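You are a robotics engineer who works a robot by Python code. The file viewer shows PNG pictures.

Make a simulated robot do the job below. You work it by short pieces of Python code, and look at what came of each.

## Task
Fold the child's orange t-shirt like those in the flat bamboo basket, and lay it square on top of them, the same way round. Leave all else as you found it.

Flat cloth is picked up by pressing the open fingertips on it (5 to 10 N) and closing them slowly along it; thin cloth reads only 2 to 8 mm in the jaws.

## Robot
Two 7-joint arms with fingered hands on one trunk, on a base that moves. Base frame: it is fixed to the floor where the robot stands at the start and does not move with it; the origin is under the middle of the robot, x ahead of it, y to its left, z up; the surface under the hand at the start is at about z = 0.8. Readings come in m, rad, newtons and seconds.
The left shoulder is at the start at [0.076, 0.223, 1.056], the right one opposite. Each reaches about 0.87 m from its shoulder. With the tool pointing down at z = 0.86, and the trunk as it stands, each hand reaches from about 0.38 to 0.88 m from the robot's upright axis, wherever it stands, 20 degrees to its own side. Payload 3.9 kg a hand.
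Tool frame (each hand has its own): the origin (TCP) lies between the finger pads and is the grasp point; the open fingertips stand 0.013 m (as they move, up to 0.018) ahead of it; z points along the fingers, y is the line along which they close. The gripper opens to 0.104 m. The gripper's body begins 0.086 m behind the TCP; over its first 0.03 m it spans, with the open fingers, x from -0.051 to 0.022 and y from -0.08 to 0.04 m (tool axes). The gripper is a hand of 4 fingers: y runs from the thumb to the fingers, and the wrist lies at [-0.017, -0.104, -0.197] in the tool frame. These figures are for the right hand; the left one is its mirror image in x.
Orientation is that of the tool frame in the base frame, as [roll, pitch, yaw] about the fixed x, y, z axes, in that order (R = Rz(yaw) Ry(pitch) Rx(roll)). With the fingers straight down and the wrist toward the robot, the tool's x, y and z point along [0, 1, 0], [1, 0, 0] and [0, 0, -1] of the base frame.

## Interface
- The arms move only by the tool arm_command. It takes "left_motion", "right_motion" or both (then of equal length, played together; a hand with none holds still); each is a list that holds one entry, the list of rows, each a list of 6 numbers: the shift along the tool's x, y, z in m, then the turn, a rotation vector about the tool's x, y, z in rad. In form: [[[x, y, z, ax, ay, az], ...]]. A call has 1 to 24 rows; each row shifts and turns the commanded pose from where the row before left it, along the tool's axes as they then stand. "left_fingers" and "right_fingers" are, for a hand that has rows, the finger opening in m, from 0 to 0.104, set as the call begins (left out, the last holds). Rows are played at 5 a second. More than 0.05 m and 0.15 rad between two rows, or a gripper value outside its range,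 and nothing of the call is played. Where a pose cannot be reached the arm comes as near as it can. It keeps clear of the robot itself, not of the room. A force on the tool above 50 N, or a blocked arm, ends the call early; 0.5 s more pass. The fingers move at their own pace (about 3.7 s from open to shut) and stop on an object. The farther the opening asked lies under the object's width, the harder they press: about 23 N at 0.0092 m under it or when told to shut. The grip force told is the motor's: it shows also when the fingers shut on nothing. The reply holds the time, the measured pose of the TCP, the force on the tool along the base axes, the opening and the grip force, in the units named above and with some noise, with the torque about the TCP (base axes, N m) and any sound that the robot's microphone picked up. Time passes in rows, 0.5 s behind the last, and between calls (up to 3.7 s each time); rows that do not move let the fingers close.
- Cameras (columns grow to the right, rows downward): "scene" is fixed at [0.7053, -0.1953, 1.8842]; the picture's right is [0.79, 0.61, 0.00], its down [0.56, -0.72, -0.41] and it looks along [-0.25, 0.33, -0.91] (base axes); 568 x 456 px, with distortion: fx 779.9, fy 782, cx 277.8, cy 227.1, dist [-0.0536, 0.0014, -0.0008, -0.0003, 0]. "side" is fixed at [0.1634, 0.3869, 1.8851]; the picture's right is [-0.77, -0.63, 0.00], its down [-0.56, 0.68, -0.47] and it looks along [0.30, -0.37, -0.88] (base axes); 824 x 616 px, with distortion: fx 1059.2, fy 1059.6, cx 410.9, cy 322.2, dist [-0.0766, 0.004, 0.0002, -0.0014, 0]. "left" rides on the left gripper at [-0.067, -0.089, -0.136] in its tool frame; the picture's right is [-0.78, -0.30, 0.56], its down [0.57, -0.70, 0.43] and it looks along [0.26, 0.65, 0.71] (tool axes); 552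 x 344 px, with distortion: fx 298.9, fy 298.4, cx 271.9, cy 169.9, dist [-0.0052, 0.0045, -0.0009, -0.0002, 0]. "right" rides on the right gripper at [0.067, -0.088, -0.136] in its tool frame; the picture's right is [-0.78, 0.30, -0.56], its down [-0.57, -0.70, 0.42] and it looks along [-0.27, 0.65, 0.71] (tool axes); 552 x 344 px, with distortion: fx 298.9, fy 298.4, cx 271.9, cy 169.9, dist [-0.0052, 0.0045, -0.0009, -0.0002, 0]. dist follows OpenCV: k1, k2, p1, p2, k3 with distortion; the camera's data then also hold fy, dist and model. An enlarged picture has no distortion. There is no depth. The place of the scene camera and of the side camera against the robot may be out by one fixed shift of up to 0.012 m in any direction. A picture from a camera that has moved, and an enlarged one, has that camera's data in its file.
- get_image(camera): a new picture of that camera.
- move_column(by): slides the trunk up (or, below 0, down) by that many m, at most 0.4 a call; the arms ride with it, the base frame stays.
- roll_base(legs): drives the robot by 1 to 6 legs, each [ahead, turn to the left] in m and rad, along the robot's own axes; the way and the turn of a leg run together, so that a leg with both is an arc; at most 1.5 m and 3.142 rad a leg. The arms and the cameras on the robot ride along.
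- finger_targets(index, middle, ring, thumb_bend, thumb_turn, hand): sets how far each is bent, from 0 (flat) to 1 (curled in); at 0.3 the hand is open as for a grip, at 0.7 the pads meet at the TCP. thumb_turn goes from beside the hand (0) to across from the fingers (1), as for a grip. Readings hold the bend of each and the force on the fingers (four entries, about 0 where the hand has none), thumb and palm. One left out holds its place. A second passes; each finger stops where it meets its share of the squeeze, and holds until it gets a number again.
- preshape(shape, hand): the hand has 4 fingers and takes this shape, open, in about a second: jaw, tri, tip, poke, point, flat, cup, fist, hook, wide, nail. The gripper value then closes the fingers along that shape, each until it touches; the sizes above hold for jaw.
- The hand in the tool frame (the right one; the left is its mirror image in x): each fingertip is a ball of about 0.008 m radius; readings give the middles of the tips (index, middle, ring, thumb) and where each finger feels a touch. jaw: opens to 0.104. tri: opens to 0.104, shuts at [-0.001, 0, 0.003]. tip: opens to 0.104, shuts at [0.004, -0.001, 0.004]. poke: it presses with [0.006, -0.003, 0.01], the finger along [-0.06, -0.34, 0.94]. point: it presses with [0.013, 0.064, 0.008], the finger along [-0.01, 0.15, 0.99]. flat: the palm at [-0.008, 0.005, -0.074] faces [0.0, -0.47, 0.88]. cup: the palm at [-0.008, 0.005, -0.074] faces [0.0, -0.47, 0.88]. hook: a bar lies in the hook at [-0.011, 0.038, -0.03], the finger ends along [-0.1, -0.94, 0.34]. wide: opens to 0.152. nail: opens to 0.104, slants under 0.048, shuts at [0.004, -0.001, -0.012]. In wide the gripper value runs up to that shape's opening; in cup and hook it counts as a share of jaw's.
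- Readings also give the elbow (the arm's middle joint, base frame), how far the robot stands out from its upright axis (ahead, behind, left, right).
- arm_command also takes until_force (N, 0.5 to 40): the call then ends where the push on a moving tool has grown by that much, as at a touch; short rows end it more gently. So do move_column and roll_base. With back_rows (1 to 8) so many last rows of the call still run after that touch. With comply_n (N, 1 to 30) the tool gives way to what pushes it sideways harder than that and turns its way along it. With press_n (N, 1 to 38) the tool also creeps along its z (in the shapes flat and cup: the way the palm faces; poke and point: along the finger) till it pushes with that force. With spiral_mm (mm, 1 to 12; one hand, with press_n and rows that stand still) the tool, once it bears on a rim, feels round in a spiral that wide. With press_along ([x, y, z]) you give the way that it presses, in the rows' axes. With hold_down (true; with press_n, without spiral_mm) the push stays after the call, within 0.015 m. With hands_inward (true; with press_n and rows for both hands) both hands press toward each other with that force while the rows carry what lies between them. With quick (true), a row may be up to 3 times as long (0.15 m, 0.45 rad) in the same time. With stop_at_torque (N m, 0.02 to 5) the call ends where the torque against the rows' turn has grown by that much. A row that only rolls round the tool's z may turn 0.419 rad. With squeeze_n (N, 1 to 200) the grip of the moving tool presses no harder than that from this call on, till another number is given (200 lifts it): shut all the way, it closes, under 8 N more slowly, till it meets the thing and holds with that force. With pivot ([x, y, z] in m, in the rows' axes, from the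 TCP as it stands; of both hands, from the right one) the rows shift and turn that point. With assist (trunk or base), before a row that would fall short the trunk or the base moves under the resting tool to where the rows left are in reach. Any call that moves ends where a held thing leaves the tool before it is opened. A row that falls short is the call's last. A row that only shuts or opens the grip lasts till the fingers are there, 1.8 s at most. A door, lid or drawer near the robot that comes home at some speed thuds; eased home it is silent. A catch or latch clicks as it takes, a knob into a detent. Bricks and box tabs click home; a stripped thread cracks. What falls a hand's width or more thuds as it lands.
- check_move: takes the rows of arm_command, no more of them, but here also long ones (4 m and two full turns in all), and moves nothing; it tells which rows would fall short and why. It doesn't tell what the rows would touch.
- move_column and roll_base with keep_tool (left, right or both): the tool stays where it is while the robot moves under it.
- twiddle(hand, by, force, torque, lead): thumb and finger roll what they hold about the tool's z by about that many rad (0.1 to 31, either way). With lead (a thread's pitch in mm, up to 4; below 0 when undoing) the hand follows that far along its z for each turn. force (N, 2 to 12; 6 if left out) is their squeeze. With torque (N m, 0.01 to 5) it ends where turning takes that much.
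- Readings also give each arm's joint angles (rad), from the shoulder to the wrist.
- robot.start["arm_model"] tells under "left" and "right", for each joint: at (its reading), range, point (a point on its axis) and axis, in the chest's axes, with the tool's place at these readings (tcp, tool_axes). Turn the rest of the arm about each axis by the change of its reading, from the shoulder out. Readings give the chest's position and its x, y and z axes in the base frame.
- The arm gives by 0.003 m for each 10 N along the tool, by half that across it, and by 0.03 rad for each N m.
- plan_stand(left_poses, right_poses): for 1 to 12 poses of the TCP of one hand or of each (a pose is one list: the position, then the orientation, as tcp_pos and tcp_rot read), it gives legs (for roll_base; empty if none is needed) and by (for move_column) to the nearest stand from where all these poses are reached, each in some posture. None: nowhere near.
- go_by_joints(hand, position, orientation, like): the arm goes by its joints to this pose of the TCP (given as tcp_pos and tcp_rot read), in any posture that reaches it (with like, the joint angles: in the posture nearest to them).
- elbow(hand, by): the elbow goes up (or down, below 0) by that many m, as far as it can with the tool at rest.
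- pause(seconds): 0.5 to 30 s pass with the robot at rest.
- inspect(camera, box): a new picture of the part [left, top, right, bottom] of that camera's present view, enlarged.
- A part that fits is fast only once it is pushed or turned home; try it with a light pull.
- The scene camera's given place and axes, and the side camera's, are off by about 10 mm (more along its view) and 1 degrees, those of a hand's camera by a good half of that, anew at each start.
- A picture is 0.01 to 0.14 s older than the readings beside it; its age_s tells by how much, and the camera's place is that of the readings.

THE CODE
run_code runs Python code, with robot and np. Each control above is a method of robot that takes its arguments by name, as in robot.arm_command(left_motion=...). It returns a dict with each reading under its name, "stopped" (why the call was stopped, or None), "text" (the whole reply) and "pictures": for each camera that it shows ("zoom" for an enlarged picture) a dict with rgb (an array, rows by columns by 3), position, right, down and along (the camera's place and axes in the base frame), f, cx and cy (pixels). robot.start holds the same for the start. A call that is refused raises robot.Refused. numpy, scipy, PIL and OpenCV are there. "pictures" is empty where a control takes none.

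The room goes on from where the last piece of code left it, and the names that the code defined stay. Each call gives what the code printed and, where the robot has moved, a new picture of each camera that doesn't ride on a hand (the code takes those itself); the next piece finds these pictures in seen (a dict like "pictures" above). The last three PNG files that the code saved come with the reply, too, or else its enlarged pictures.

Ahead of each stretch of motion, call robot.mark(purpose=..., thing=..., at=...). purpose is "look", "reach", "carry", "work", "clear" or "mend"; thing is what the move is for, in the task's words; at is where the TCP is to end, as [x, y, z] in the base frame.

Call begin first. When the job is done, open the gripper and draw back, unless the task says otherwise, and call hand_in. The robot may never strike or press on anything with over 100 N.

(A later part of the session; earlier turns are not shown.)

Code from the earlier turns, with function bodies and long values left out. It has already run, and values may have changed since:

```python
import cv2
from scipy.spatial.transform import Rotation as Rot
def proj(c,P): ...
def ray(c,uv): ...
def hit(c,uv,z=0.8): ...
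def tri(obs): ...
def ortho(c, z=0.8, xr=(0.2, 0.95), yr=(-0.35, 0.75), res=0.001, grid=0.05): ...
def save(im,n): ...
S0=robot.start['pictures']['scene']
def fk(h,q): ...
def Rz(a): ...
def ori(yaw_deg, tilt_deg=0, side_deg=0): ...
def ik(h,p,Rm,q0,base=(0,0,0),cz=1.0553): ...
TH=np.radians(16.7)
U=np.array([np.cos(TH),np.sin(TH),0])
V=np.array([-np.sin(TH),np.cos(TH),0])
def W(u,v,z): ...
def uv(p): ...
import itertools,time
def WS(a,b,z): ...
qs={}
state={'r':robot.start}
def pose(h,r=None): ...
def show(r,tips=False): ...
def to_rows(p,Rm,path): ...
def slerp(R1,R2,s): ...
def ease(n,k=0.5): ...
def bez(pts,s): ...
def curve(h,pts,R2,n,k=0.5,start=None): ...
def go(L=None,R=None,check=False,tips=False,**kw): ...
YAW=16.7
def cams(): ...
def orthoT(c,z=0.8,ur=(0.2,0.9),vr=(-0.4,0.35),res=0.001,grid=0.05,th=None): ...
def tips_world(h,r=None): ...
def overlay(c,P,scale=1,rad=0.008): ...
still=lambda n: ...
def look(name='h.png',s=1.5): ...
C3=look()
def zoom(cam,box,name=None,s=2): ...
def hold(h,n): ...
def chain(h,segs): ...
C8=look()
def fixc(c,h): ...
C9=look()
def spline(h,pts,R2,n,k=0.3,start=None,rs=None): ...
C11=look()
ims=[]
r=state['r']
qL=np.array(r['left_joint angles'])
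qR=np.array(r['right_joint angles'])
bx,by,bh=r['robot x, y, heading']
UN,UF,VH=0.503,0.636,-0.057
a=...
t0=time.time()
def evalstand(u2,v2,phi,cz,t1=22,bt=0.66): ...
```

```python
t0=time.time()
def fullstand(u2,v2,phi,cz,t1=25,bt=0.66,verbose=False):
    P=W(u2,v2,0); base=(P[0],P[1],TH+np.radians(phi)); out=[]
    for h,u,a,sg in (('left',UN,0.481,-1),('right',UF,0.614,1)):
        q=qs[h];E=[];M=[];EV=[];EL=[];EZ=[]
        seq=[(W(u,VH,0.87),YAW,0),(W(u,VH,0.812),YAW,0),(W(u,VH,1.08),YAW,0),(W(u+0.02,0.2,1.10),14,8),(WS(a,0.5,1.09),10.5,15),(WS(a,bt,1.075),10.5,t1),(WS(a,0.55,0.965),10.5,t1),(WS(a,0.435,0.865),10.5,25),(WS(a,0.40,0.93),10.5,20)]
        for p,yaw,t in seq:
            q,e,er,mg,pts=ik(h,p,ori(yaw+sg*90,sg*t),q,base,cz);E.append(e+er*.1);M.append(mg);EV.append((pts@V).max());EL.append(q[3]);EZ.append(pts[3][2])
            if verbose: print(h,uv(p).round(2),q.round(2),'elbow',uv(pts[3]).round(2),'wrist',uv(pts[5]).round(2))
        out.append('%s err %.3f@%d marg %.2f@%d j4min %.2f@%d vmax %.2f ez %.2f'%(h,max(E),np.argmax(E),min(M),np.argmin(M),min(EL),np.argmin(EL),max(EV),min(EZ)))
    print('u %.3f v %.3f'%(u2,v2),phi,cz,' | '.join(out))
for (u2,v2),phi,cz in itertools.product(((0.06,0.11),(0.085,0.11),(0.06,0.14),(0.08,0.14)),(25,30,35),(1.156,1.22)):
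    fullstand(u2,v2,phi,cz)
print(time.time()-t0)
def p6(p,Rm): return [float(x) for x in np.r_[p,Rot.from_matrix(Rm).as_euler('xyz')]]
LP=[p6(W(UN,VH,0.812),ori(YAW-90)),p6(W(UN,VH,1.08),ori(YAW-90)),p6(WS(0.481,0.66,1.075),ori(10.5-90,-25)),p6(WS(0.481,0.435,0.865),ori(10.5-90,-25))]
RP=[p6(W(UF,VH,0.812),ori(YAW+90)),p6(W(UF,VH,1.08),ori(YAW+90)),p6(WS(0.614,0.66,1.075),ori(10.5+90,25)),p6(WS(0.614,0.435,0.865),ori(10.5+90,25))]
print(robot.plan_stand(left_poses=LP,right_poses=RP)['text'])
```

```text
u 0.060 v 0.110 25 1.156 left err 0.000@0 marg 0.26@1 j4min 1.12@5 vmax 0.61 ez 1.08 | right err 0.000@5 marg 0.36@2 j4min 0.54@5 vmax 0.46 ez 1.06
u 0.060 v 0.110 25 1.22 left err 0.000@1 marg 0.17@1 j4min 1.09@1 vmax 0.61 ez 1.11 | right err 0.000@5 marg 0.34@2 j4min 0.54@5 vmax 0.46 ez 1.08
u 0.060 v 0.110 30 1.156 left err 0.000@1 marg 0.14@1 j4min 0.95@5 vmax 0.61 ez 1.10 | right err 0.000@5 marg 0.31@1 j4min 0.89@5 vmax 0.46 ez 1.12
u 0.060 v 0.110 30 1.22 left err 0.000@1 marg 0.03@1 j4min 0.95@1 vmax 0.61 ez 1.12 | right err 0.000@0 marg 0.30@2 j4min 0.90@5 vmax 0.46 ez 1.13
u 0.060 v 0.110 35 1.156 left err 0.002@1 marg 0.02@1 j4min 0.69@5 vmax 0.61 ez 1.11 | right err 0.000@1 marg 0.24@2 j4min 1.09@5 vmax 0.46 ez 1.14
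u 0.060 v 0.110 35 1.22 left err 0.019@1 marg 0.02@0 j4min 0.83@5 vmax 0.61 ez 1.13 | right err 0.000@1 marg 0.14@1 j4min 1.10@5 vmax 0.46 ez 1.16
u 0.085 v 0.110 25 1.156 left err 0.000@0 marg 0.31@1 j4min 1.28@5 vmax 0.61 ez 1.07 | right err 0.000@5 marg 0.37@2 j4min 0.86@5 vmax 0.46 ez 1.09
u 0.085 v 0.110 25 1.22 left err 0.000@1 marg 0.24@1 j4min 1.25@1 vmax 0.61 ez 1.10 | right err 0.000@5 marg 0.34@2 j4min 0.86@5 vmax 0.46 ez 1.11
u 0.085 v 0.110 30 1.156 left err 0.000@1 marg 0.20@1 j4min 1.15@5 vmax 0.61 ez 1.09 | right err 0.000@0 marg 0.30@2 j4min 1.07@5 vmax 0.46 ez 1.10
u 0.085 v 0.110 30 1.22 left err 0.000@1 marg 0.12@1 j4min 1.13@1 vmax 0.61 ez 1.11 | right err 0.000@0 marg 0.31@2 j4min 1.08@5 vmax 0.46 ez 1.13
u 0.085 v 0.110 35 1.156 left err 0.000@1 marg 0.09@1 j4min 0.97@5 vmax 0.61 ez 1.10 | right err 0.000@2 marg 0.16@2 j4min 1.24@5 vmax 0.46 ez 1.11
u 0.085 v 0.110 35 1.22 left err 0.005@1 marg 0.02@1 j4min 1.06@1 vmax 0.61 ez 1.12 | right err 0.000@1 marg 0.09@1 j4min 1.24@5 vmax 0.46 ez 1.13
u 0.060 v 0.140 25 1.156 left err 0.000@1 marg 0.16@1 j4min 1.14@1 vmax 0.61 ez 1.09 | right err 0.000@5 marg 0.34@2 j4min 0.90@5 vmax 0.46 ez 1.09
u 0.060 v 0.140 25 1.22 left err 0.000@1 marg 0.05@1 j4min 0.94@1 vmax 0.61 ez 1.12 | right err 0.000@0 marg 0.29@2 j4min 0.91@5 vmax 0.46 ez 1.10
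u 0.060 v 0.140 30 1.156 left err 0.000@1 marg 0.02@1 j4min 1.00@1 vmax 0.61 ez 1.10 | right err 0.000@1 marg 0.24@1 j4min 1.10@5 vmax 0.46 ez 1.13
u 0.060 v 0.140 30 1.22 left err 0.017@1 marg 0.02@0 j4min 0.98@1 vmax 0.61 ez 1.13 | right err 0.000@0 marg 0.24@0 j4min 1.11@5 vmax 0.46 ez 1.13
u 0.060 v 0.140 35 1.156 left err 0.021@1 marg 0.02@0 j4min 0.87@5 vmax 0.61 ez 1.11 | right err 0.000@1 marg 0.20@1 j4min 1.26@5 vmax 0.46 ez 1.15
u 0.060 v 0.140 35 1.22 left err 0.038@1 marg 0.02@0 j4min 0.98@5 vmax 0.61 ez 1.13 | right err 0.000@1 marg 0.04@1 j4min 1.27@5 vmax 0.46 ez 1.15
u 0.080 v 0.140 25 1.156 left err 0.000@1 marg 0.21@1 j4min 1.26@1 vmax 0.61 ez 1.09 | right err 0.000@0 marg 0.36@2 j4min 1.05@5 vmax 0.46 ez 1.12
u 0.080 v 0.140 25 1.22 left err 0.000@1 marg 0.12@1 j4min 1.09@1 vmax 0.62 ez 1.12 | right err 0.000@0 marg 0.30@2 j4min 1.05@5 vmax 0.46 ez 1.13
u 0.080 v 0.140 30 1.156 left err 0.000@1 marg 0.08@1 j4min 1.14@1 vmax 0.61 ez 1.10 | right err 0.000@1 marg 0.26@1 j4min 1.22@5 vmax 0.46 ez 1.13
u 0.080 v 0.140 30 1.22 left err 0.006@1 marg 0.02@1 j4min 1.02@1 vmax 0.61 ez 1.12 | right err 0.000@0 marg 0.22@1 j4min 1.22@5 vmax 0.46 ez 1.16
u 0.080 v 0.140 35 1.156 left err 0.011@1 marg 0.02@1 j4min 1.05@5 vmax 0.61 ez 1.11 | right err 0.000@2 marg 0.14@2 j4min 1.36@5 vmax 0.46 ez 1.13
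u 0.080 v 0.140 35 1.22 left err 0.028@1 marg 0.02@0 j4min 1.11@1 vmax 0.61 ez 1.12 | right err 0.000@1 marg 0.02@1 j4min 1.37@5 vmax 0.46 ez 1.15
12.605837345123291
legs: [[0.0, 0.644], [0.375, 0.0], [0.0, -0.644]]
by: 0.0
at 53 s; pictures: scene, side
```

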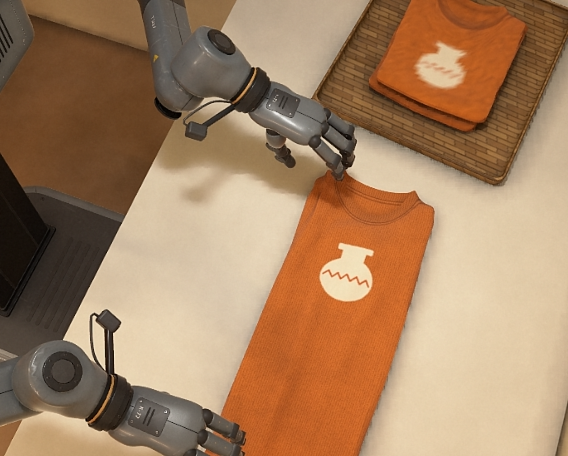

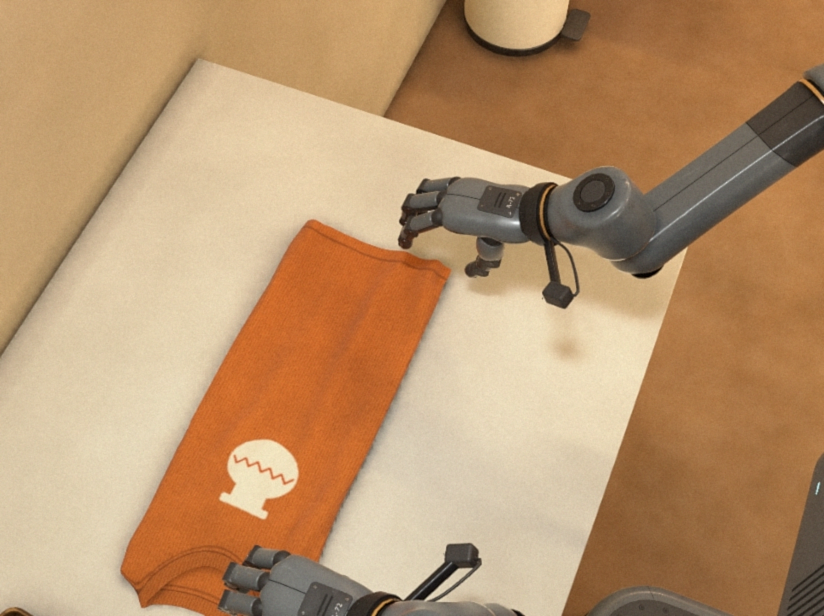

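```python
def inbody(c,base,cz):
    Rm=Rz(-base[2]); c2=dict(c); c2['position']=Rm@(c['position']-np.array([base[0],base[1],cz]))
    for k in ('right','down','along'): c2[k]=Rm@c[k]
    return c2
b0=(0,0,0); b1=(-0.068,-0.0096,0.2905)
print('chest corner',tri([(inbody(S0,b0,1.055),(96,120)),(inbody(C11['scene'],b1,1.156),(34,40))]))
print('column foot',tri([(inbody(S0,b0,0),(98,258)),(inbody(C11['scene'],b1,0),(55,229))]))
save(np.hstack([cv2.resize(c['rgb'][0:400,0:220],None,fx=2.2,fy=2.2,interpolation=cv2.INTER_CUBIC) for c in (S0,C11['scene'])]),'z1.png')
def basepath(b,legs,n=5):
    out=[];x,y,h=b
    for s,t in legs:
        for i in range(n):
            hm=h+t/n/2; x+=s/n*np.cos(hm); y+=s/n*np.sin(hm); h+=t/n; out.append((x,y,h))
    return out
legs=[[0.0,np.radians(46)],[0.195,np.radians(-21)]]
bp=basepath(b1,legs); print(uv(np.array([*bp[-1][:2],0])),np.degrees(bp[-1][2]-TH))
prep={'left':(W(0.50,0.09,0.90),ori(YAW-35,10)),'right':(W(0.60,-0.14,0.90),ori(YAW+70,0))}
for h,q in (('left',qL),('right',qR)):
    for b in [b1,b1]+bp:
        q,e,er,mg,pts=ik(h,*prep[h],q,b,1.156)
        print(h,np.round(b,2),q.round(2),round(e,3),round(mg,2),'elbow',uv(pts[3]).round(2))
```

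```text
chest corner (array([ 0.0911,  0.1408, -0.1957]), [0.0021250810498165203, 0.0021250810498164743])
column foot (array([0.0273, 0.0523, 0.3987]), [0.01501125017280914, 0.015011250172809272])
[0.0901 0.1228 0.    ] 24.944423948550412
left [-0.07 -0.01  0.29] [ 0.47  0.79 -0.64  2.11  0.64 -1.09  0.43] 0.0 0.4 elbow [0.15 0.41 0.98]
left [-0.07 -0.01  0.29] [ 0.47  0.79 -0.64  2.11  0.64 -1.09  0.43] 0.0 0.4 elbow [0.15 0.41 0.98]
left [-0.07 -0.01  0.45] [ 0.64  0.62 -0.78  1.97  0.66 -1.09  0.37] 0.0 0.54 elbow [0.14 0.4  0.98]
left [-0.07 -0.01  0.61] [ 0.79  0.44 -0.89  1.82  0.69 -1.06  0.31] 0.0 0.69 elbow [0.13 0.39 0.98]
left [-0.07 -0.01  0.77] [ 0.92  0.27 -0.98  1.66  0.75 -1.01  0.25] 0.0 0.67 elbow [0.11 0.37 1.  ]
left [-0.07 -0.01  0.93] [ 1.06  0.11 -1.08  1.49  0.86 -0.93  0.2 ] 0.0 0.51 elbow [0.1  0.36 1.02]
left [-0.07 -0.01  1.09] [ 1.27 -0.04 -1.23  1.31  1.05 -0.79  0.16] 0.0 0.36 elbow [0.08 0.34 1.07]
left [-0.05  0.02  1.02] [ 1.22  0.09 -1.28  1.53  0.9  -0.82  0.38] 0.0 0.49 elbow [0.12 0.39 1.06]
left [-0.03  0.06  0.95] [ 1.15  0.19 -1.3   1.71  0.75 -0.89  0.55] 0.0 0.59 elbow [0.15 0.43 1.05]
left [-0.    0.09  0.87] [ 1.08  0.27 -1.31  1.87  0.61 -0.97  0.68] 0.0 0.64 elbow [0.19 0.46 1.03]
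left [0.02 0.12 0.8 ] [ 1.01  0.34 -1.33  2.02  0.49 -1.06  0.79] 0.0 0.49 elbow [0.23 0.48 1.02]
left [0.05 0.14 0.73] [ 0.94  0.39 -1.35  2.15  0.38 -1.17  0.89] 0.0 0.36 elbow [0.27 0.5  1.  ]
right [-0.07 -0.01  0.29] [ 0.92  0.73 -0.63  1.35  1.48 -1.28 -0.68] 0.0 0.73 elbow [ 0.25 -0.35  1.06]
right [-0.07 -0.01  0.29] [ 0.93  0.75 -0.66  1.36  1.5  -1.26 -0.67] 0.0 0.74 elbow [ 0.25 -0.36  1.06]
right [-0.07 -0.01  0.45] [ 0.74  1.   -0.55  1.54  1.57 -1.22 -0.62] 0.0 0.79 elbow [ 0.26 -0.38  1.07]
right [-0.07 -0.01  0.61] [ 0.47  1.24 -0.37  1.68  1.66 -1.14 -0.6 ] 0.0 0.84 elbow [ 0.26 -0.39  1.08]
right [-0.07 -0.01  0.77] [ 0.03  1.37  0.    1.76  1.74 -1.09 -0.62] 0.0 0.75 elbow [ 0.26 -0.39  1.1 ]
right [-0.07 -0.01  0.93] [-0.38  1.23  0.46  1.82  1.67 -1.19 -0.64] 0.0 0.69 elbow [ 0.25 -0.37  1.08]
right [-0.07 -0.01  1.09] [-0.57  1.    0.77  1.86  1.59 -1.33 -0.69] 0.0 0.58 elbow [ 0.25 -0.34  1.04]
right [-0.05  0.02  1.02] [-0.55  0.97  0.76  1.93  1.58 -1.37 -0.7 ] 0.0 0.59 elbow [ 0.24 -0.33  1.03]
right [-0.03  0.06  0.95] [-0.55  0.95  0.74  1.99  1.59 -1.39 -0.71] 0.0 0.52 elbow [ 0.24 -0.33  1.03]
right [-0.    0.09  0.87] [-0.56  0.94  0.73  2.06  1.6  -1.4  -0.72] 0.0 0.46 elbow [ 0.24 -0.32  1.02]
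right [0.02 0.12 0.8 ] [-0.57  0.93  0.72  2.12  1.61 -1.41 -0.73] 0.0 0.39 elbow [ 0.24 -0.32  1.02]
right [0.05 0.14 0.73] [-0.59  0.93  0.7   2.19  1.63 -1.42 -0.74] 0.0 0.33 elbow [ 0.24 -0.31  1.02]
at 53 s; pictures: z1.png
```

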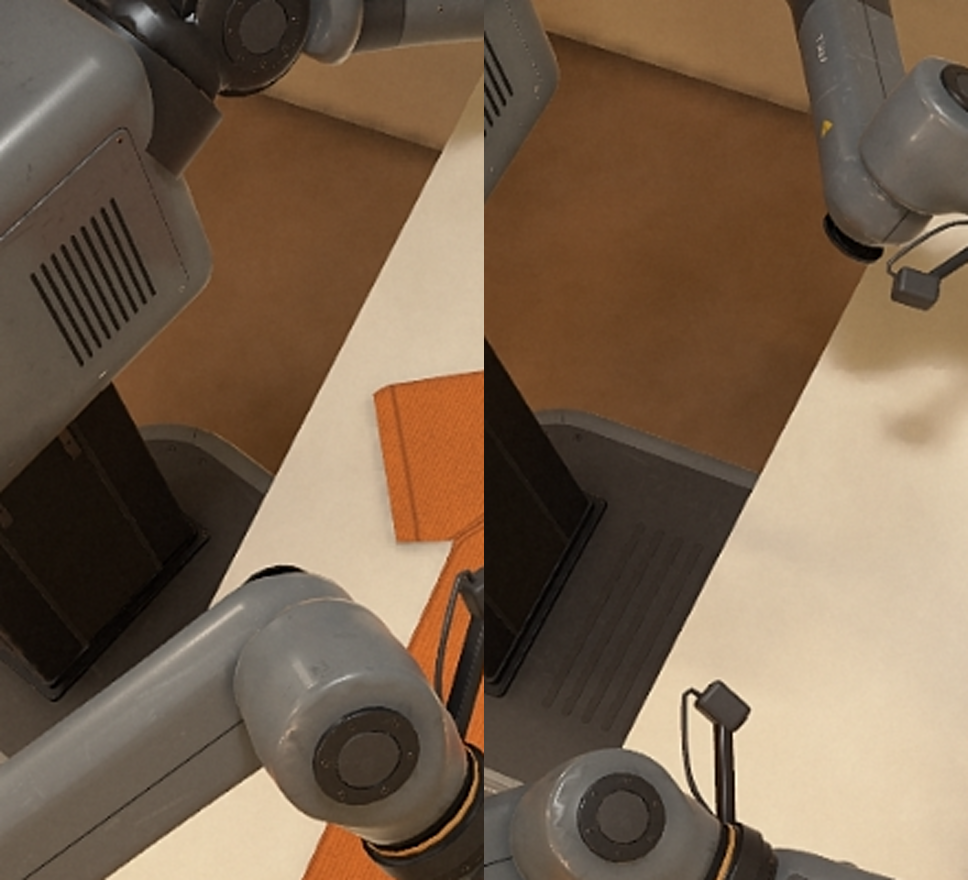

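```python
Lp=curve('left',[W(0.485,0.13,0.905),prep['left'][0]],prep['left'][1],12)
Rp=curve('right',[W(0.53,-0.22,0.905),prep['right'][0]],prep['right'][1],12)
c=go(Lp,Rp,check=True)
if 'every row is in reach' in c['text']:
    robot.mark(purpose='reach',thing="child's orange t-shirt (middle fold line)",at=[float(x) for x in W(UN,VH,0.83)])
    r=go(Lp,Rp)
    C12=look()
    r=robot.roll_base(legs=[[0.0,float(np.radians(44))],[0.195,float(np.radians(-19))]],keep_tool='both'); show(r,True)
    print(r['stands out'], r['text'][:200])
```

```text
every row is in reach
left fingertips at the last pose, as now bent (base frame): [[0.488, 0.209, 0.903], [0.496, 0.228, 0.903], [0.501, 0.25, 0.907], [0.414, 0.243, 0.89]]
right fingertips at the last pose, as now bent (base frame): [[0.608, 0.079, 0.896], [0.629, 0.078, 0.896], [0.651, 0.077, 0.9], [0.613, -0.003, 0.897]]
t 55.6 stopped None base [-0.071, -0.0106, 0.287] chest [-0.0676, -0.0095, 1.1559]
  left uvz [0.5007 0.0904 0.9004] rot [2.965 0.    1.255] F [-0.3, 0.1, -0.1] w 0.0658 g 0.0 ff [0.0, 0.0, 0.1, 0.0, 0.0, 0.0] elbow [0.16 0.43 1.  ]
  right uvz [ 0.6008 -0.1404  0.9001] rot [3.14  0.004 3.086] F [-0.2, -0.5, -0.4] w 0.0645 g 0.0 ff [0.1, 0.0, 0.0, 0.0, 0.0, 0.0] elbow [ 0.26 -0.37  1.17]
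t 66.7 stopped None base [0.0566, 0.1388, 0.73] chest [0.0541, 0.1415, 1.155]
  left uvz [0.4998 0.0932 0.9001] rot [ 2.967 -0.005  1.263] F [-0.4, -0.2, 0.0] w 0.0658 g 0.1 ff [0.0, 0.0, 0.0, 0.0, 0.0, 0.1] elbow [0.24 0.47 0.95]
    tips [[-0.0099, 0.0401, 0.0043], [0.011, 0.0409, 0.0042], [0.0325, 0.0398, 0.0004], [-0.0002, -0.0419, 0.0031]] q [0.728, 0.295, -1.237, 2.154, 0.307, -1.276, 0.695]
  right uvz [ 0.6011 -0.1367  0.9003] rot [-3.14   0.004  3.093] F [-0.2, -0.2, 0.0] w 0.0645 g 0.1 ff [0.0, 0.0, 0.1, 0.0, 0.0, 0.1] elbow [ 0.3 -0.3  1.3]
    tips [[0.0098, 0.0406, 0.0031], [-0.0113, 0.0398, 0.0035], [-0.0328, 0.0403, -0.0007], [0.0001, -0.0414, 0.0031]] q [0.951, 2.3, -1.442, 2.171, 2.601, -0.672, -1.269]
[0.43, 0.24, 0.32, 0.59] time: 66.7
left_tcp_pos: [0.4519, 0.2329, 0.9001]
left_tcp_rot: [2.967, -0.005, 1.263]
left_ft_force: [-0.4, -0.2, 0.0]
left_wrist_torque: [0.03, -0.06, 0.04]
left_grip_width: 0.0658
left_grasp_force:
at 67 s; pictures: scene, side, h.png
```

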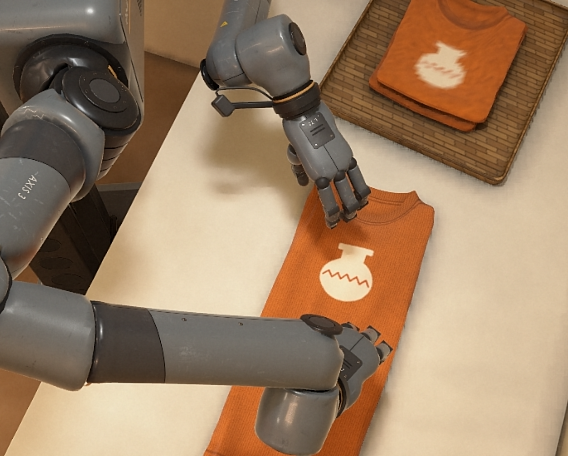

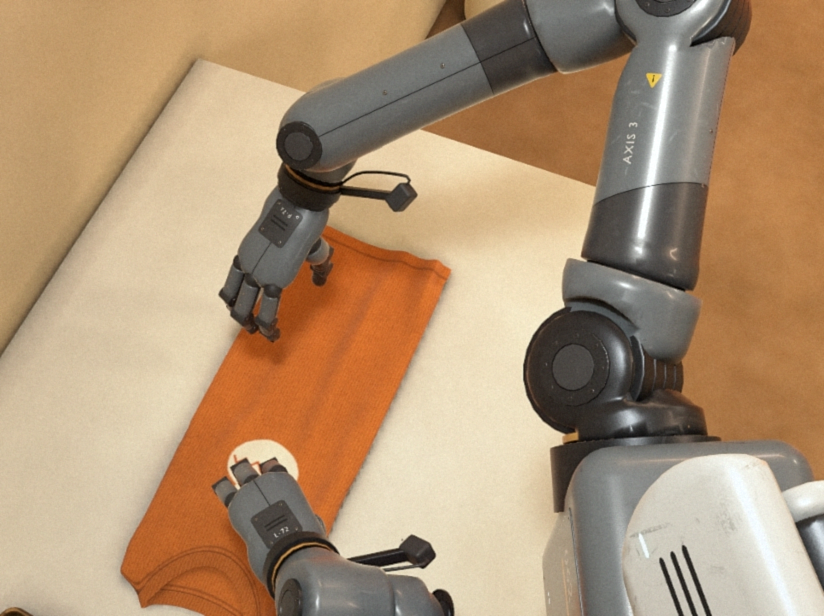

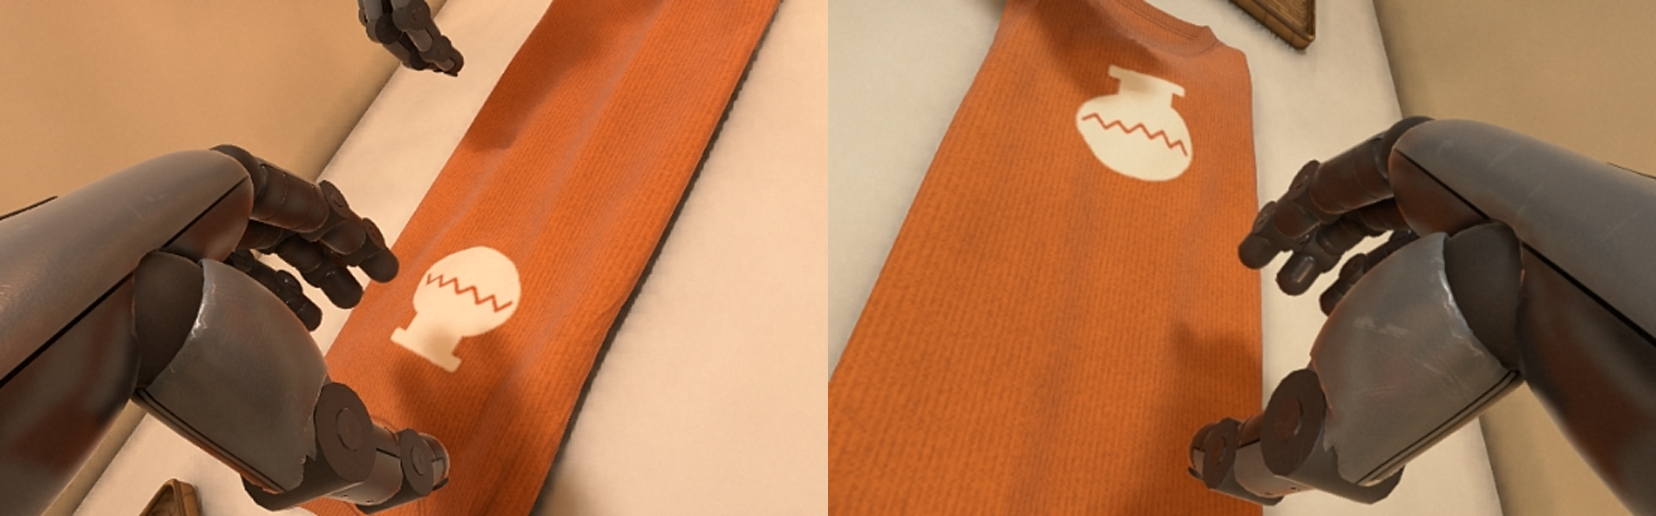

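```python
def seqs(h):
    u,a,sg={'left':(UN,0.481,-1),'right':(UF,0.614,1)}[h]
    seq=[(W(u,VH,0.86),YAW,0),(W(u,VH,0.812),YAW,0),(W(u,VH,0.95),YAW,0),(W(u,VH,1.09),YAW,0),(W(u+0.02,0.2,1.10),14,8),(WS(a,0.5,1.095),10.5,15),(WS(a,0.66,1.075),10.5,25),(WS(a,0.55,0.965),10.5,25),(WS(a,0.435,0.865),10.5,25),(WS(a,0.40,0.93),10.5,20)]
    return [(p,ori(yaw+sg*90,sg*t)) for p,yaw,t in seq]
c=go(seqs('left'),seqs('right'),check=True)
C13=cams()
save(np.hstack([orthoT(C13['scene'],z=0.815),orthoT(C13['side'],z=0.815)]),'o2.png')
a=orthoT(fixc(C12['left'],'left'),z=0.815,ur=(0.42,0.72),vr=(-0.35,0.25),res=0.0008); b=orthoT(fixc(C12['right'],'right'),z=0.815,ur=(0.42,0.72),vr=(-0.35,0.25),res=0.0008)
save(np.vstack([a,b]),'o.png')
```

```text
every row is in reach
left fingertips at the last pose, as now bent (base frame): [[0.397, 0.444, 0.913], [0.418, 0.447, 0.912], [0.44, 0.45, 0.916], [0.393, 0.521, 0.942]]
right fingertips at the last pose, as now bent (base frame): [[0.514, 0.542, 0.94], [0.535, 0.545, 0.94], [0.557, 0.548, 0.944], [0.538, 0.468, 0.913]]
at 67 s; pictures: scene, side, o2.png, o.png
```

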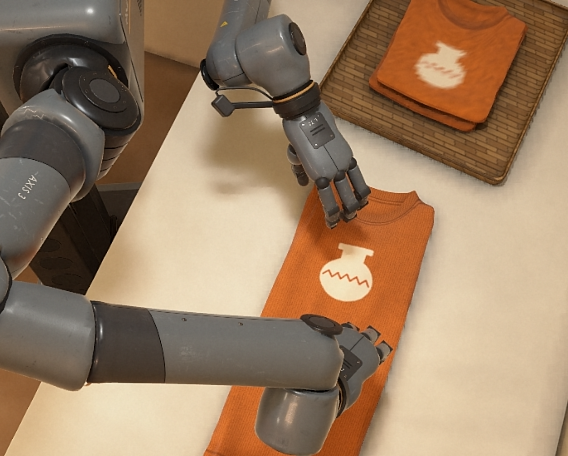

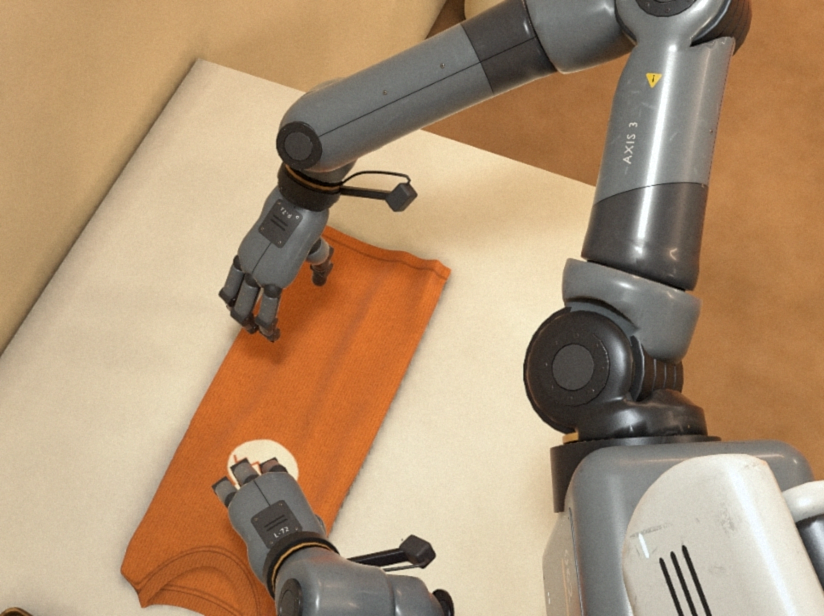

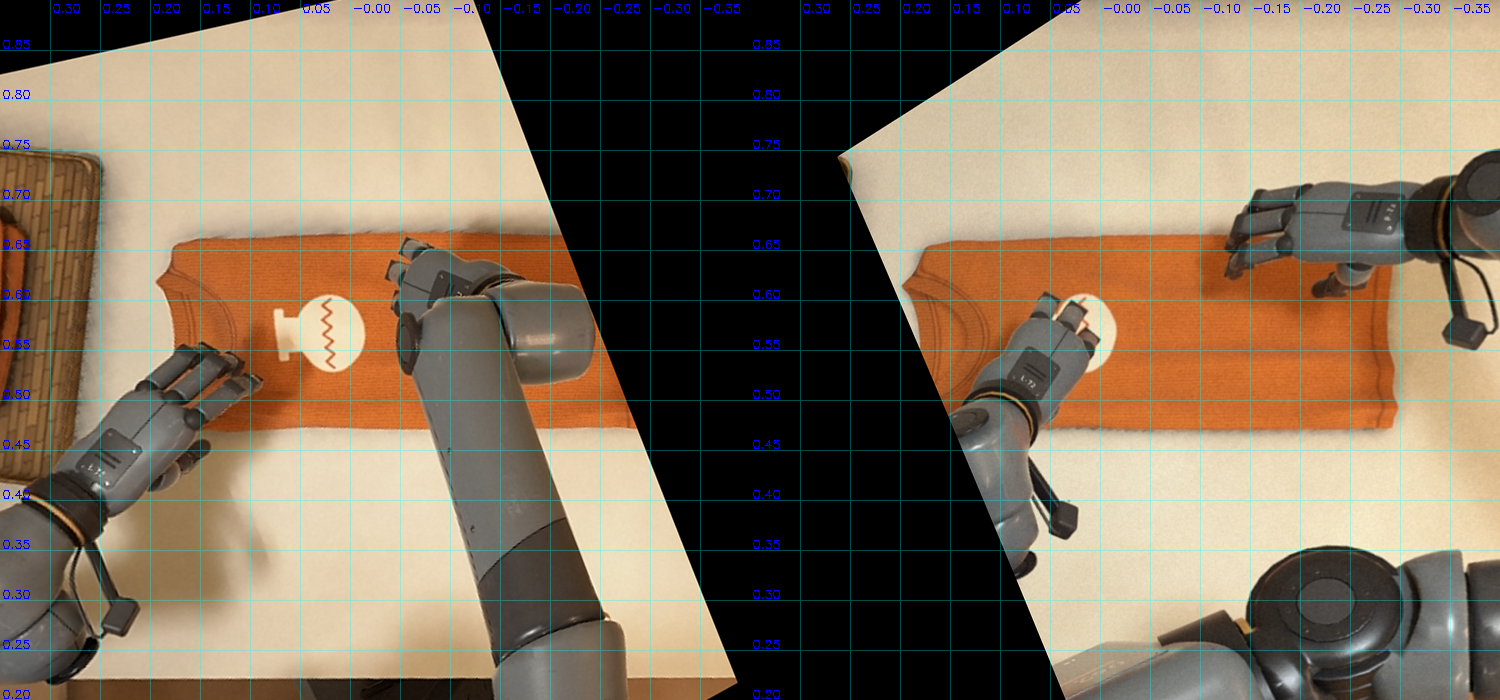

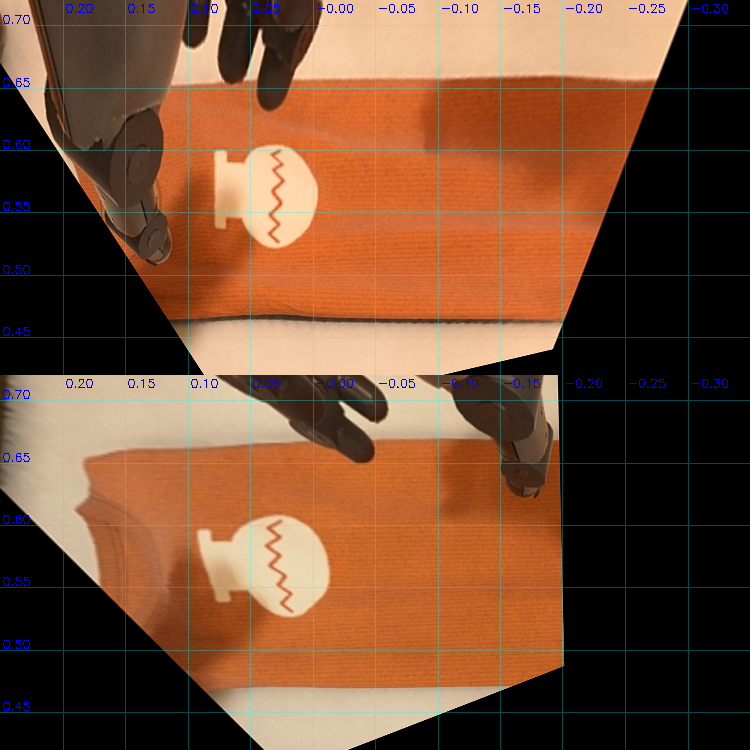

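```python
UN,UF,VH=0.499,0.638,-0.054
def curve2(h,pts,R2,n,k=0.5,rot_end=0.8):
    p,Rm=pose(h)
    return [(bez([p]+list(pts),s),slerp(Rm,R2,min(1,s/rot_end))) for s in ease(n,k)]
Lp=curve2('left',[W(UN,VH+0.03,0.90),W(UN,VH,0.885),W(UN,VH,0.83)],ori(YAW-90),14)
Rp=curve2('right',[W(UF,VH-0.02,0.90),W(UF,VH,0.885),W(UF,VH,0.832)],ori(YAW+90),14)
c=go(Lp,Rp,check=True)
if 'every row is in reach' in c['text']:
    robot.mark(purpose='reach',thing="child's orange t-shirt (middle fold line)",at=[float(x) for x in W(UN,VH,0.813)])
    r=go(Lp,Rp,tips=True)
    C14=look()
    a=orthoT(fixc(C14['left'],'left'),z=0.817,ur=(0.42,0.72),vr=(-0.35,0.25),res=0.0008); b=orthoT(fixc(C14['right'],'right'),z=0.817,ur=(0.42,0.72),vr=(-0.35,0.25),res=0.0008)
    save(np.vstack([a,b]),'o.png')
```

```text
every row is in reach
left fingertips at the last pose, as now bent (base frame): [[0.495, 0.05, 0.826], [0.516, 0.056, 0.826], [0.536, 0.063, 0.83], [0.481, 0.132, 0.827]]
right fingertips at the last pose, as now bent (base frame): [[0.605, 0.167, 0.828], [0.625, 0.173, 0.828], [0.647, 0.179, 0.832], [0.638, 0.092, 0.829]]
t 70.0 stopped None base [0.0566, 0.1388, 0.732] chest [0.0542, 0.1416, 1.1548]
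  left uvz [ 0.4993 -0.0543  0.8303] rot [ 3.14  -0.002  0.29 ] F [-0.5, -0.2, 0.1] w 0.0658 g 0.1 ff [0.1, 0.0, 0.1, 0.0, 0.1, 0.0] elbow [0.35 0.36 1.07]
    tips [[-0.0099, 0.0401, 0.0043], [0.011, 0.0409, 0.0042], [0.0325, 0.0398, 0.0004], [-0.0002, -0.0419, 0.0031]] q [1.318, -0.082, -1.412, 1.459, 1.412, -0.869, -0.291]
  right uvz [ 0.6379 -0.0539  0.8319] rot [-3.138 -0.004 -2.855] F [-0.1, -0.2, 0.1] w 0.0645 g 0.0 ff [0.0, 0.1, 0.0, 0.0, 0.0, 0.0] elbow [ 0.4  -0.29  1.24]
    tips [[0.0098, 0.0406, 0.0031], [-0.0113, 0.0398, 0.0035], [-0.0328, 0.0403, -0.0007], [0.0001, -0.0414, 0.0031]] q [0.915, 1.885, -1.384, 1.995, 2.433, -0.705, -1.321]
at 70 s; pictures: scene, side, h.png, o.png
```

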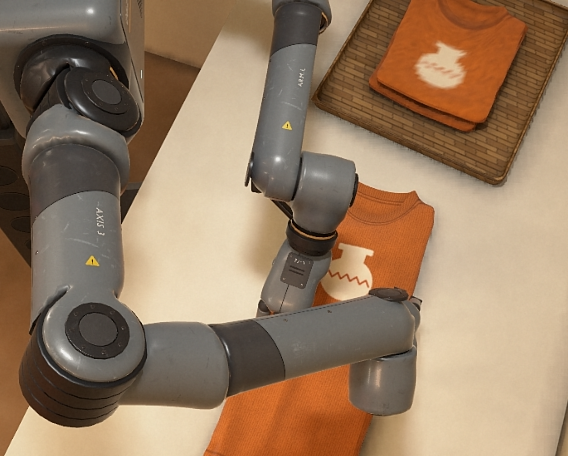

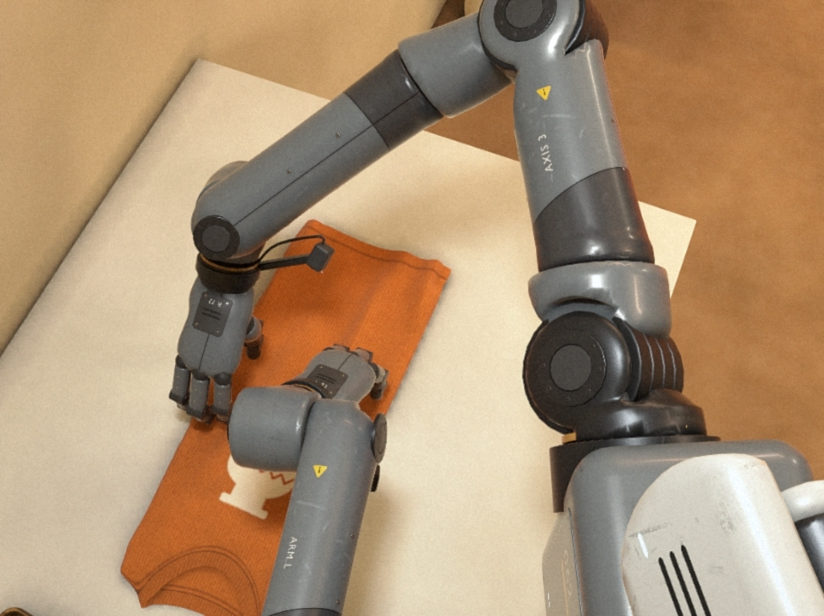

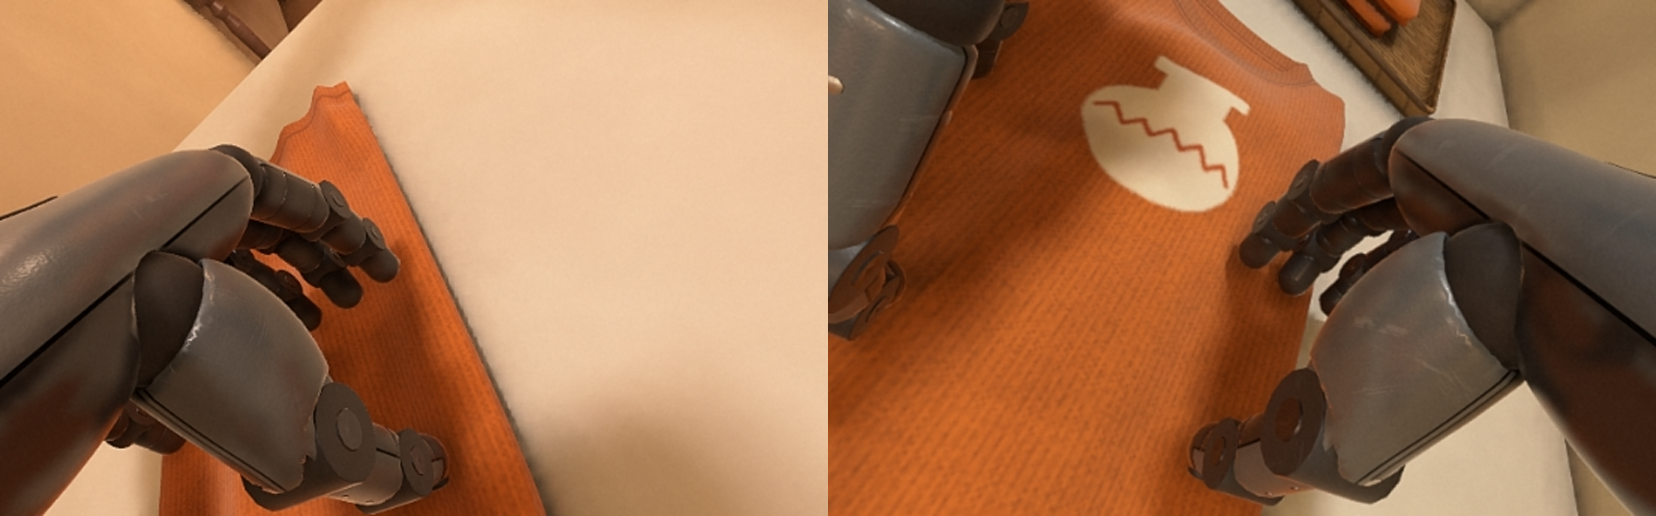

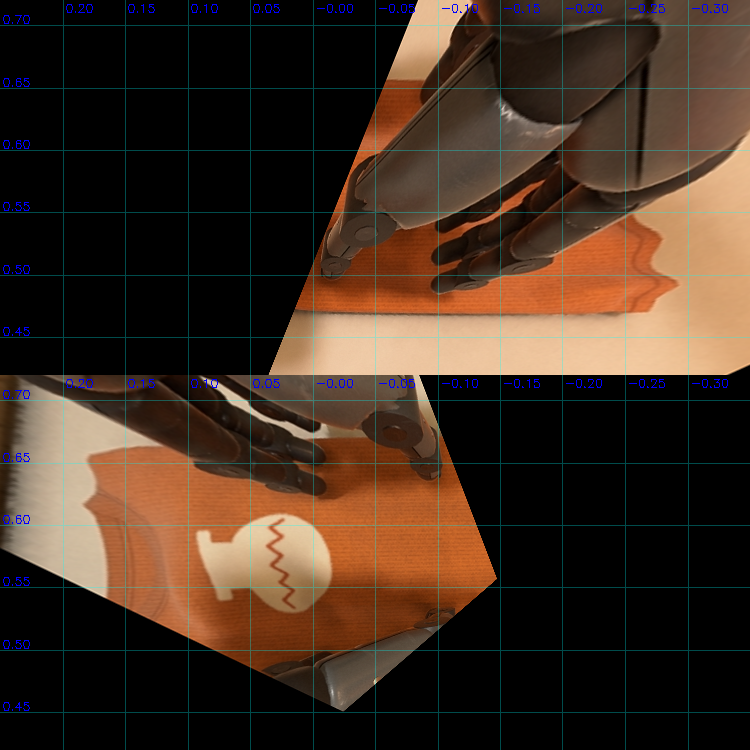

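```python
robot.mark(purpose='work',thing="child's orange t-shirt (pinch middle fold line)",at=[float(x) for x in W(UN,VH,0.812)])
r=robot.arm_command(left_motion=still(9),right_motion=still(9),press_n=8); show(r)
if min(r['left_ft_force'][2],r['right_ft_force'][2])>4.5:
    r=robot.arm_command(left_motion=still(14),right_motion=still(14),press_n=8,left_fingers=0.0,right_fingers=0.0); show(r,True)
C15=look()
zoom('left',[200,130,430,344],'z1.png',2); zoom('side',[150,300,420,520],'z2.png',1);
```

```text
t 72.3 stopped None base [0.0566, 0.1388, 0.732] chest [0.0526, 0.1415, 1.1548]
  left uvz [ 0.4987 -0.0546  0.812 ] rot [ 3.135 -0.005  0.29 ] F [-0.7, 0.2, 8.0] w 0.065 g 0.1 ff [0.1, 0.1, 0.0, 0.1, 0.0, 0.0] elbow [0.35 0.36 1.06]
  right uvz [ 0.6381 -0.0529  0.8142] rot [-3.14   0.004 -2.849] F [0.5, -0.9, 7.5] w 0.0658 g 0.1 ff [0.0, 0.0, 0.0, 0.0, 0.0, 0.0] elbow [ 0.41 -0.28  1.23]
t 78.8 stopped None base [0.0566, 0.1388, 0.732] chest [0.0527, 0.1414, 1.1548]
  left uvz [ 0.4985 -0.0548  0.8127] rot [ 3.137 -0.003  0.289] F [0.7, -0.8, 7.7] w 0.0 g 23.0 ff [0.0, 0.0, 0.0, 0.0, 0.0, 0.0] elbow [0.35 0.36 1.06]
    tips [[-0.0072, 0.0024, 0.004], [0.0106, 0.0041, 0.0043], [0.0288, 0.0013, 0.0004], [0.0004, -0.0171, 0.0033]] q [1.288, -0.098, -1.438, 1.426, 1.4, -0.843, -0.316]
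  right uvz [ 0.6376 -0.0528  0.8143] rot [-3.138  0.002 -2.847] F [-0.4, -0.3, 8.0] w 0.0 g 22.9 ff [0.0, 0.0, 0.0, 0.0, 0.1, 0.1] elbow [ 0.41 -0.28  1.23]
    tips [[0.0064, 0.0029, 0.0042], [-0.0107, 0.0038, 0.0037], [-0.0293, 0.0001, 0.0001], [-0.0003, -0.0143, 0.0031]] q [0.887, 1.843, -1.393, 1.967, 2.431, -0.679, -1.354]
at 79 s; pictures: scene, side, h.png, z1.png, z2.png
```

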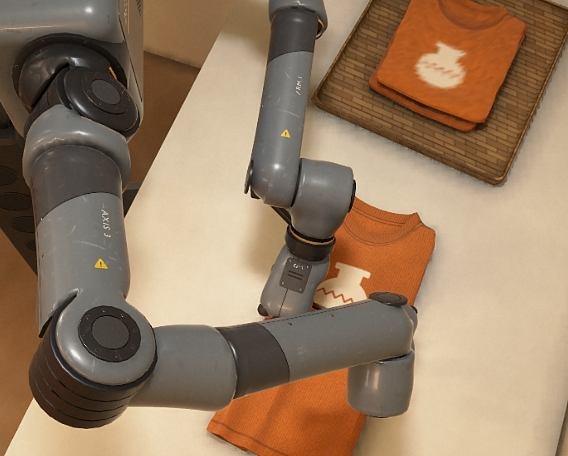

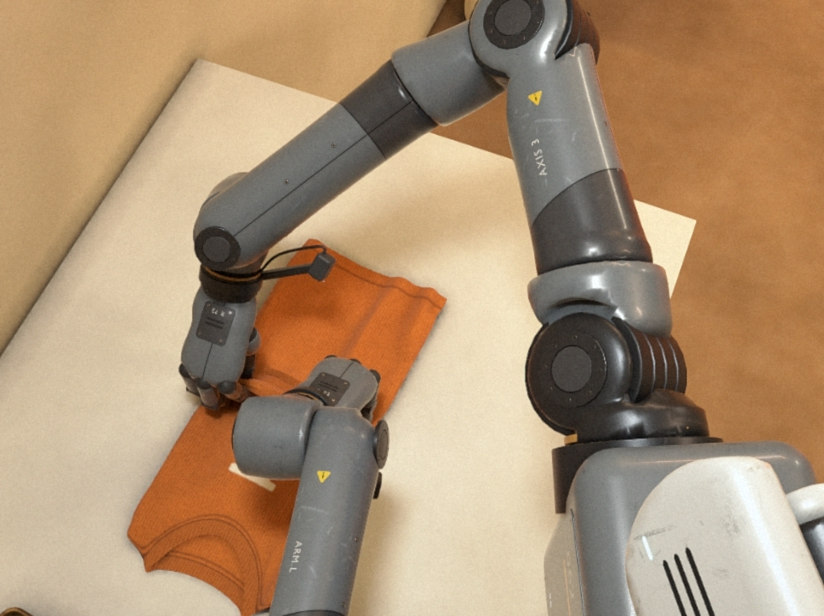

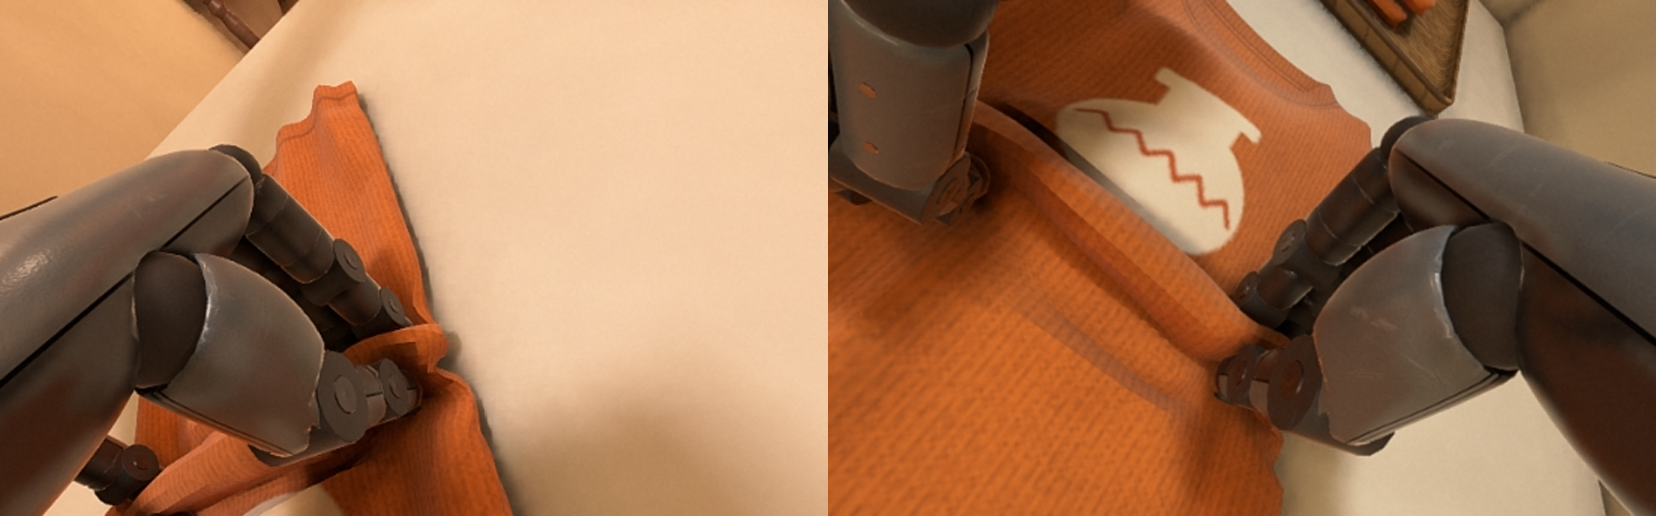

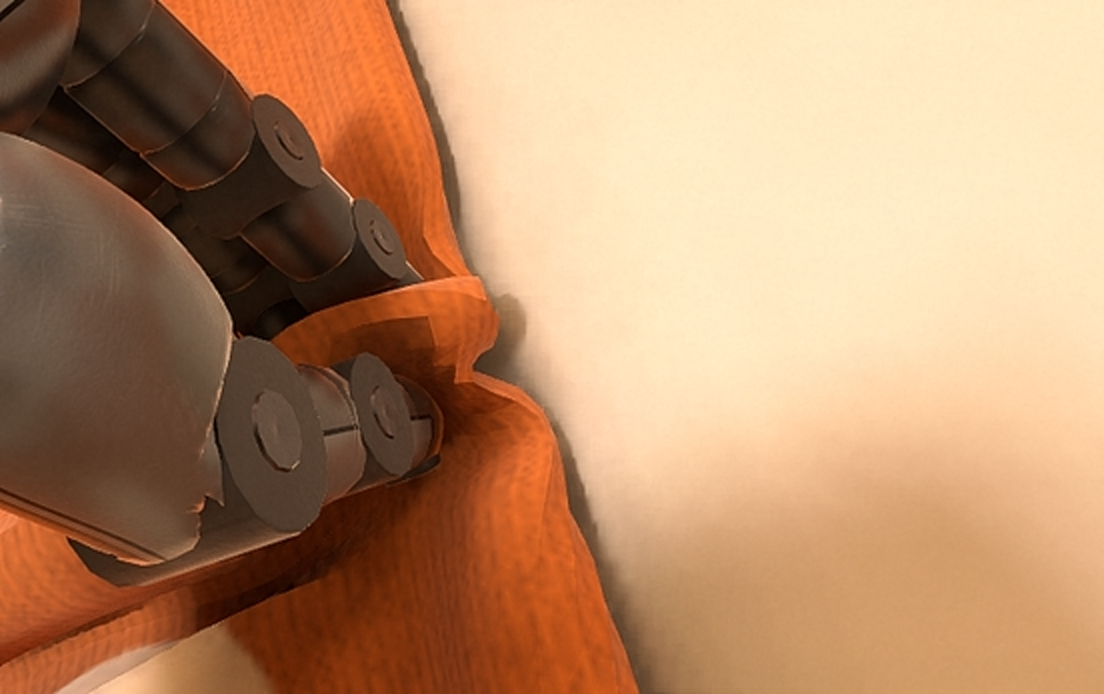

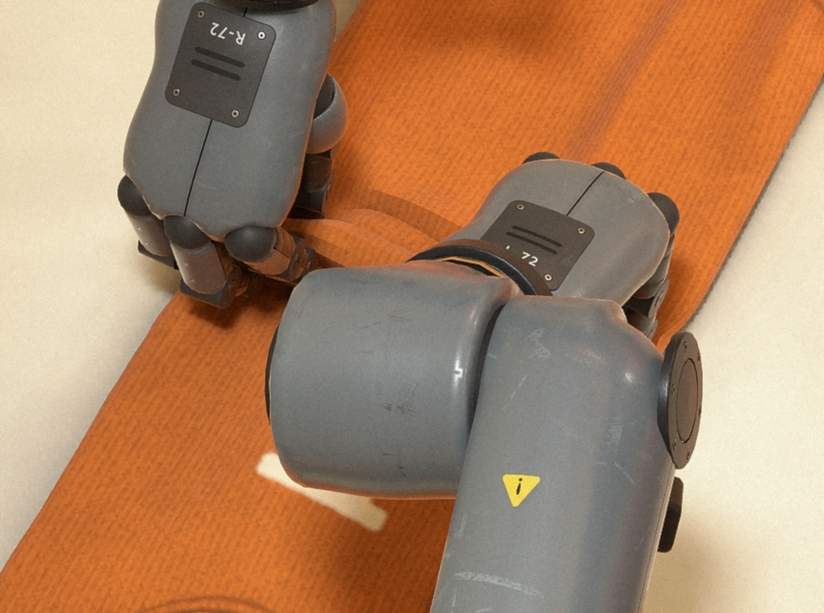

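```python
OFF=0.0062
def PP(p,Rm): return p+OFF*Rm[:,1]   # TCP for a wanted pinch point
robot.mark(purpose='work',thing="child's orange t-shirt (fold in half by lifting)",at=[float(x) for x in W(UN,VH,1.085)])
RL,RR=ori(YAW-90),ori(YAW+90)
Lp=curve('left',[PP(W(UN,VH,0.9),RL),PP(W(UN,VH,1.088),RL)],RL,20)
Rp=curve('right',[PP(W(UF,VH,0.9),RR),PP(W(UF,VH,1.090),RR)],RR,20)
c=go(Lp,Rp,check=True)
if 'every row is in reach' in c['text']:
    r=go(Lp,Rp,tips=True)
    C16=look()
    zoom('side',[130,230,480,520],'z2.png',1); zoom('scene',[220,200,460,420],'z1.png',2)
```

```text
every row is in reach
left fingertips at the last pose, as now bent (base frame): [[0.491, 0.081, 1.08], [0.508, 0.085, 1.08], [0.525, 0.093, 1.084], [0.493, 0.101, 1.081]]
right fingertips at the last pose, as now bent (base frame): [[0.618, 0.137, 1.082], [0.635, 0.143, 1.082], [0.654, 0.144, 1.086], [0.63, 0.121, 1.083]]
t 83.1 stopped None base [0.0566, 0.1388, 0.732] chest [0.0543, 0.1414, 1.1537]
  left uvz [ 0.501  -0.0604  1.0836] rot [-3.136  0.003  0.293] F [0.1, 0.0, -0.4] w 0.0 g 23.1 ff [0.0, 0.1, 0.1, 0.0, 0.0, 0.0] elbow [0.37 0.36 1.24]
    tips [[-0.0072, 0.0024, 0.004], [0.0106, 0.0041, 0.0043], [0.0288, 0.0013, 0.0004], [0.0004, -0.0171, 0.0033]] q [1.864, 0.072, -1.094, 1.487, 1.894, -1.066, -0.208]
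  right uvz [ 0.6387 -0.0495  1.0857] rot [ 3.138 -0.002 -2.85 ] F [-0.5, -0.1, -0.5] w 0.0 g 23.3 ff [0.0, 0.1, 0.1, 0.0, 0.1, 0.1] elbow [ 0.34 -0.3   1.28]
    tips [[0.0064, 0.0029, 0.0042], [-0.0114, 0.0042, 0.0052], [-0.0291, 0.0005, 0.0003], [-0.0002, -0.0151, 0.0035]] q [1.178, 2.15, -1.023, 2.0, 2.569, -1.239, -1.002]
at 84 s; pictures: scene, side, h.png, z2.png, z1.png
```

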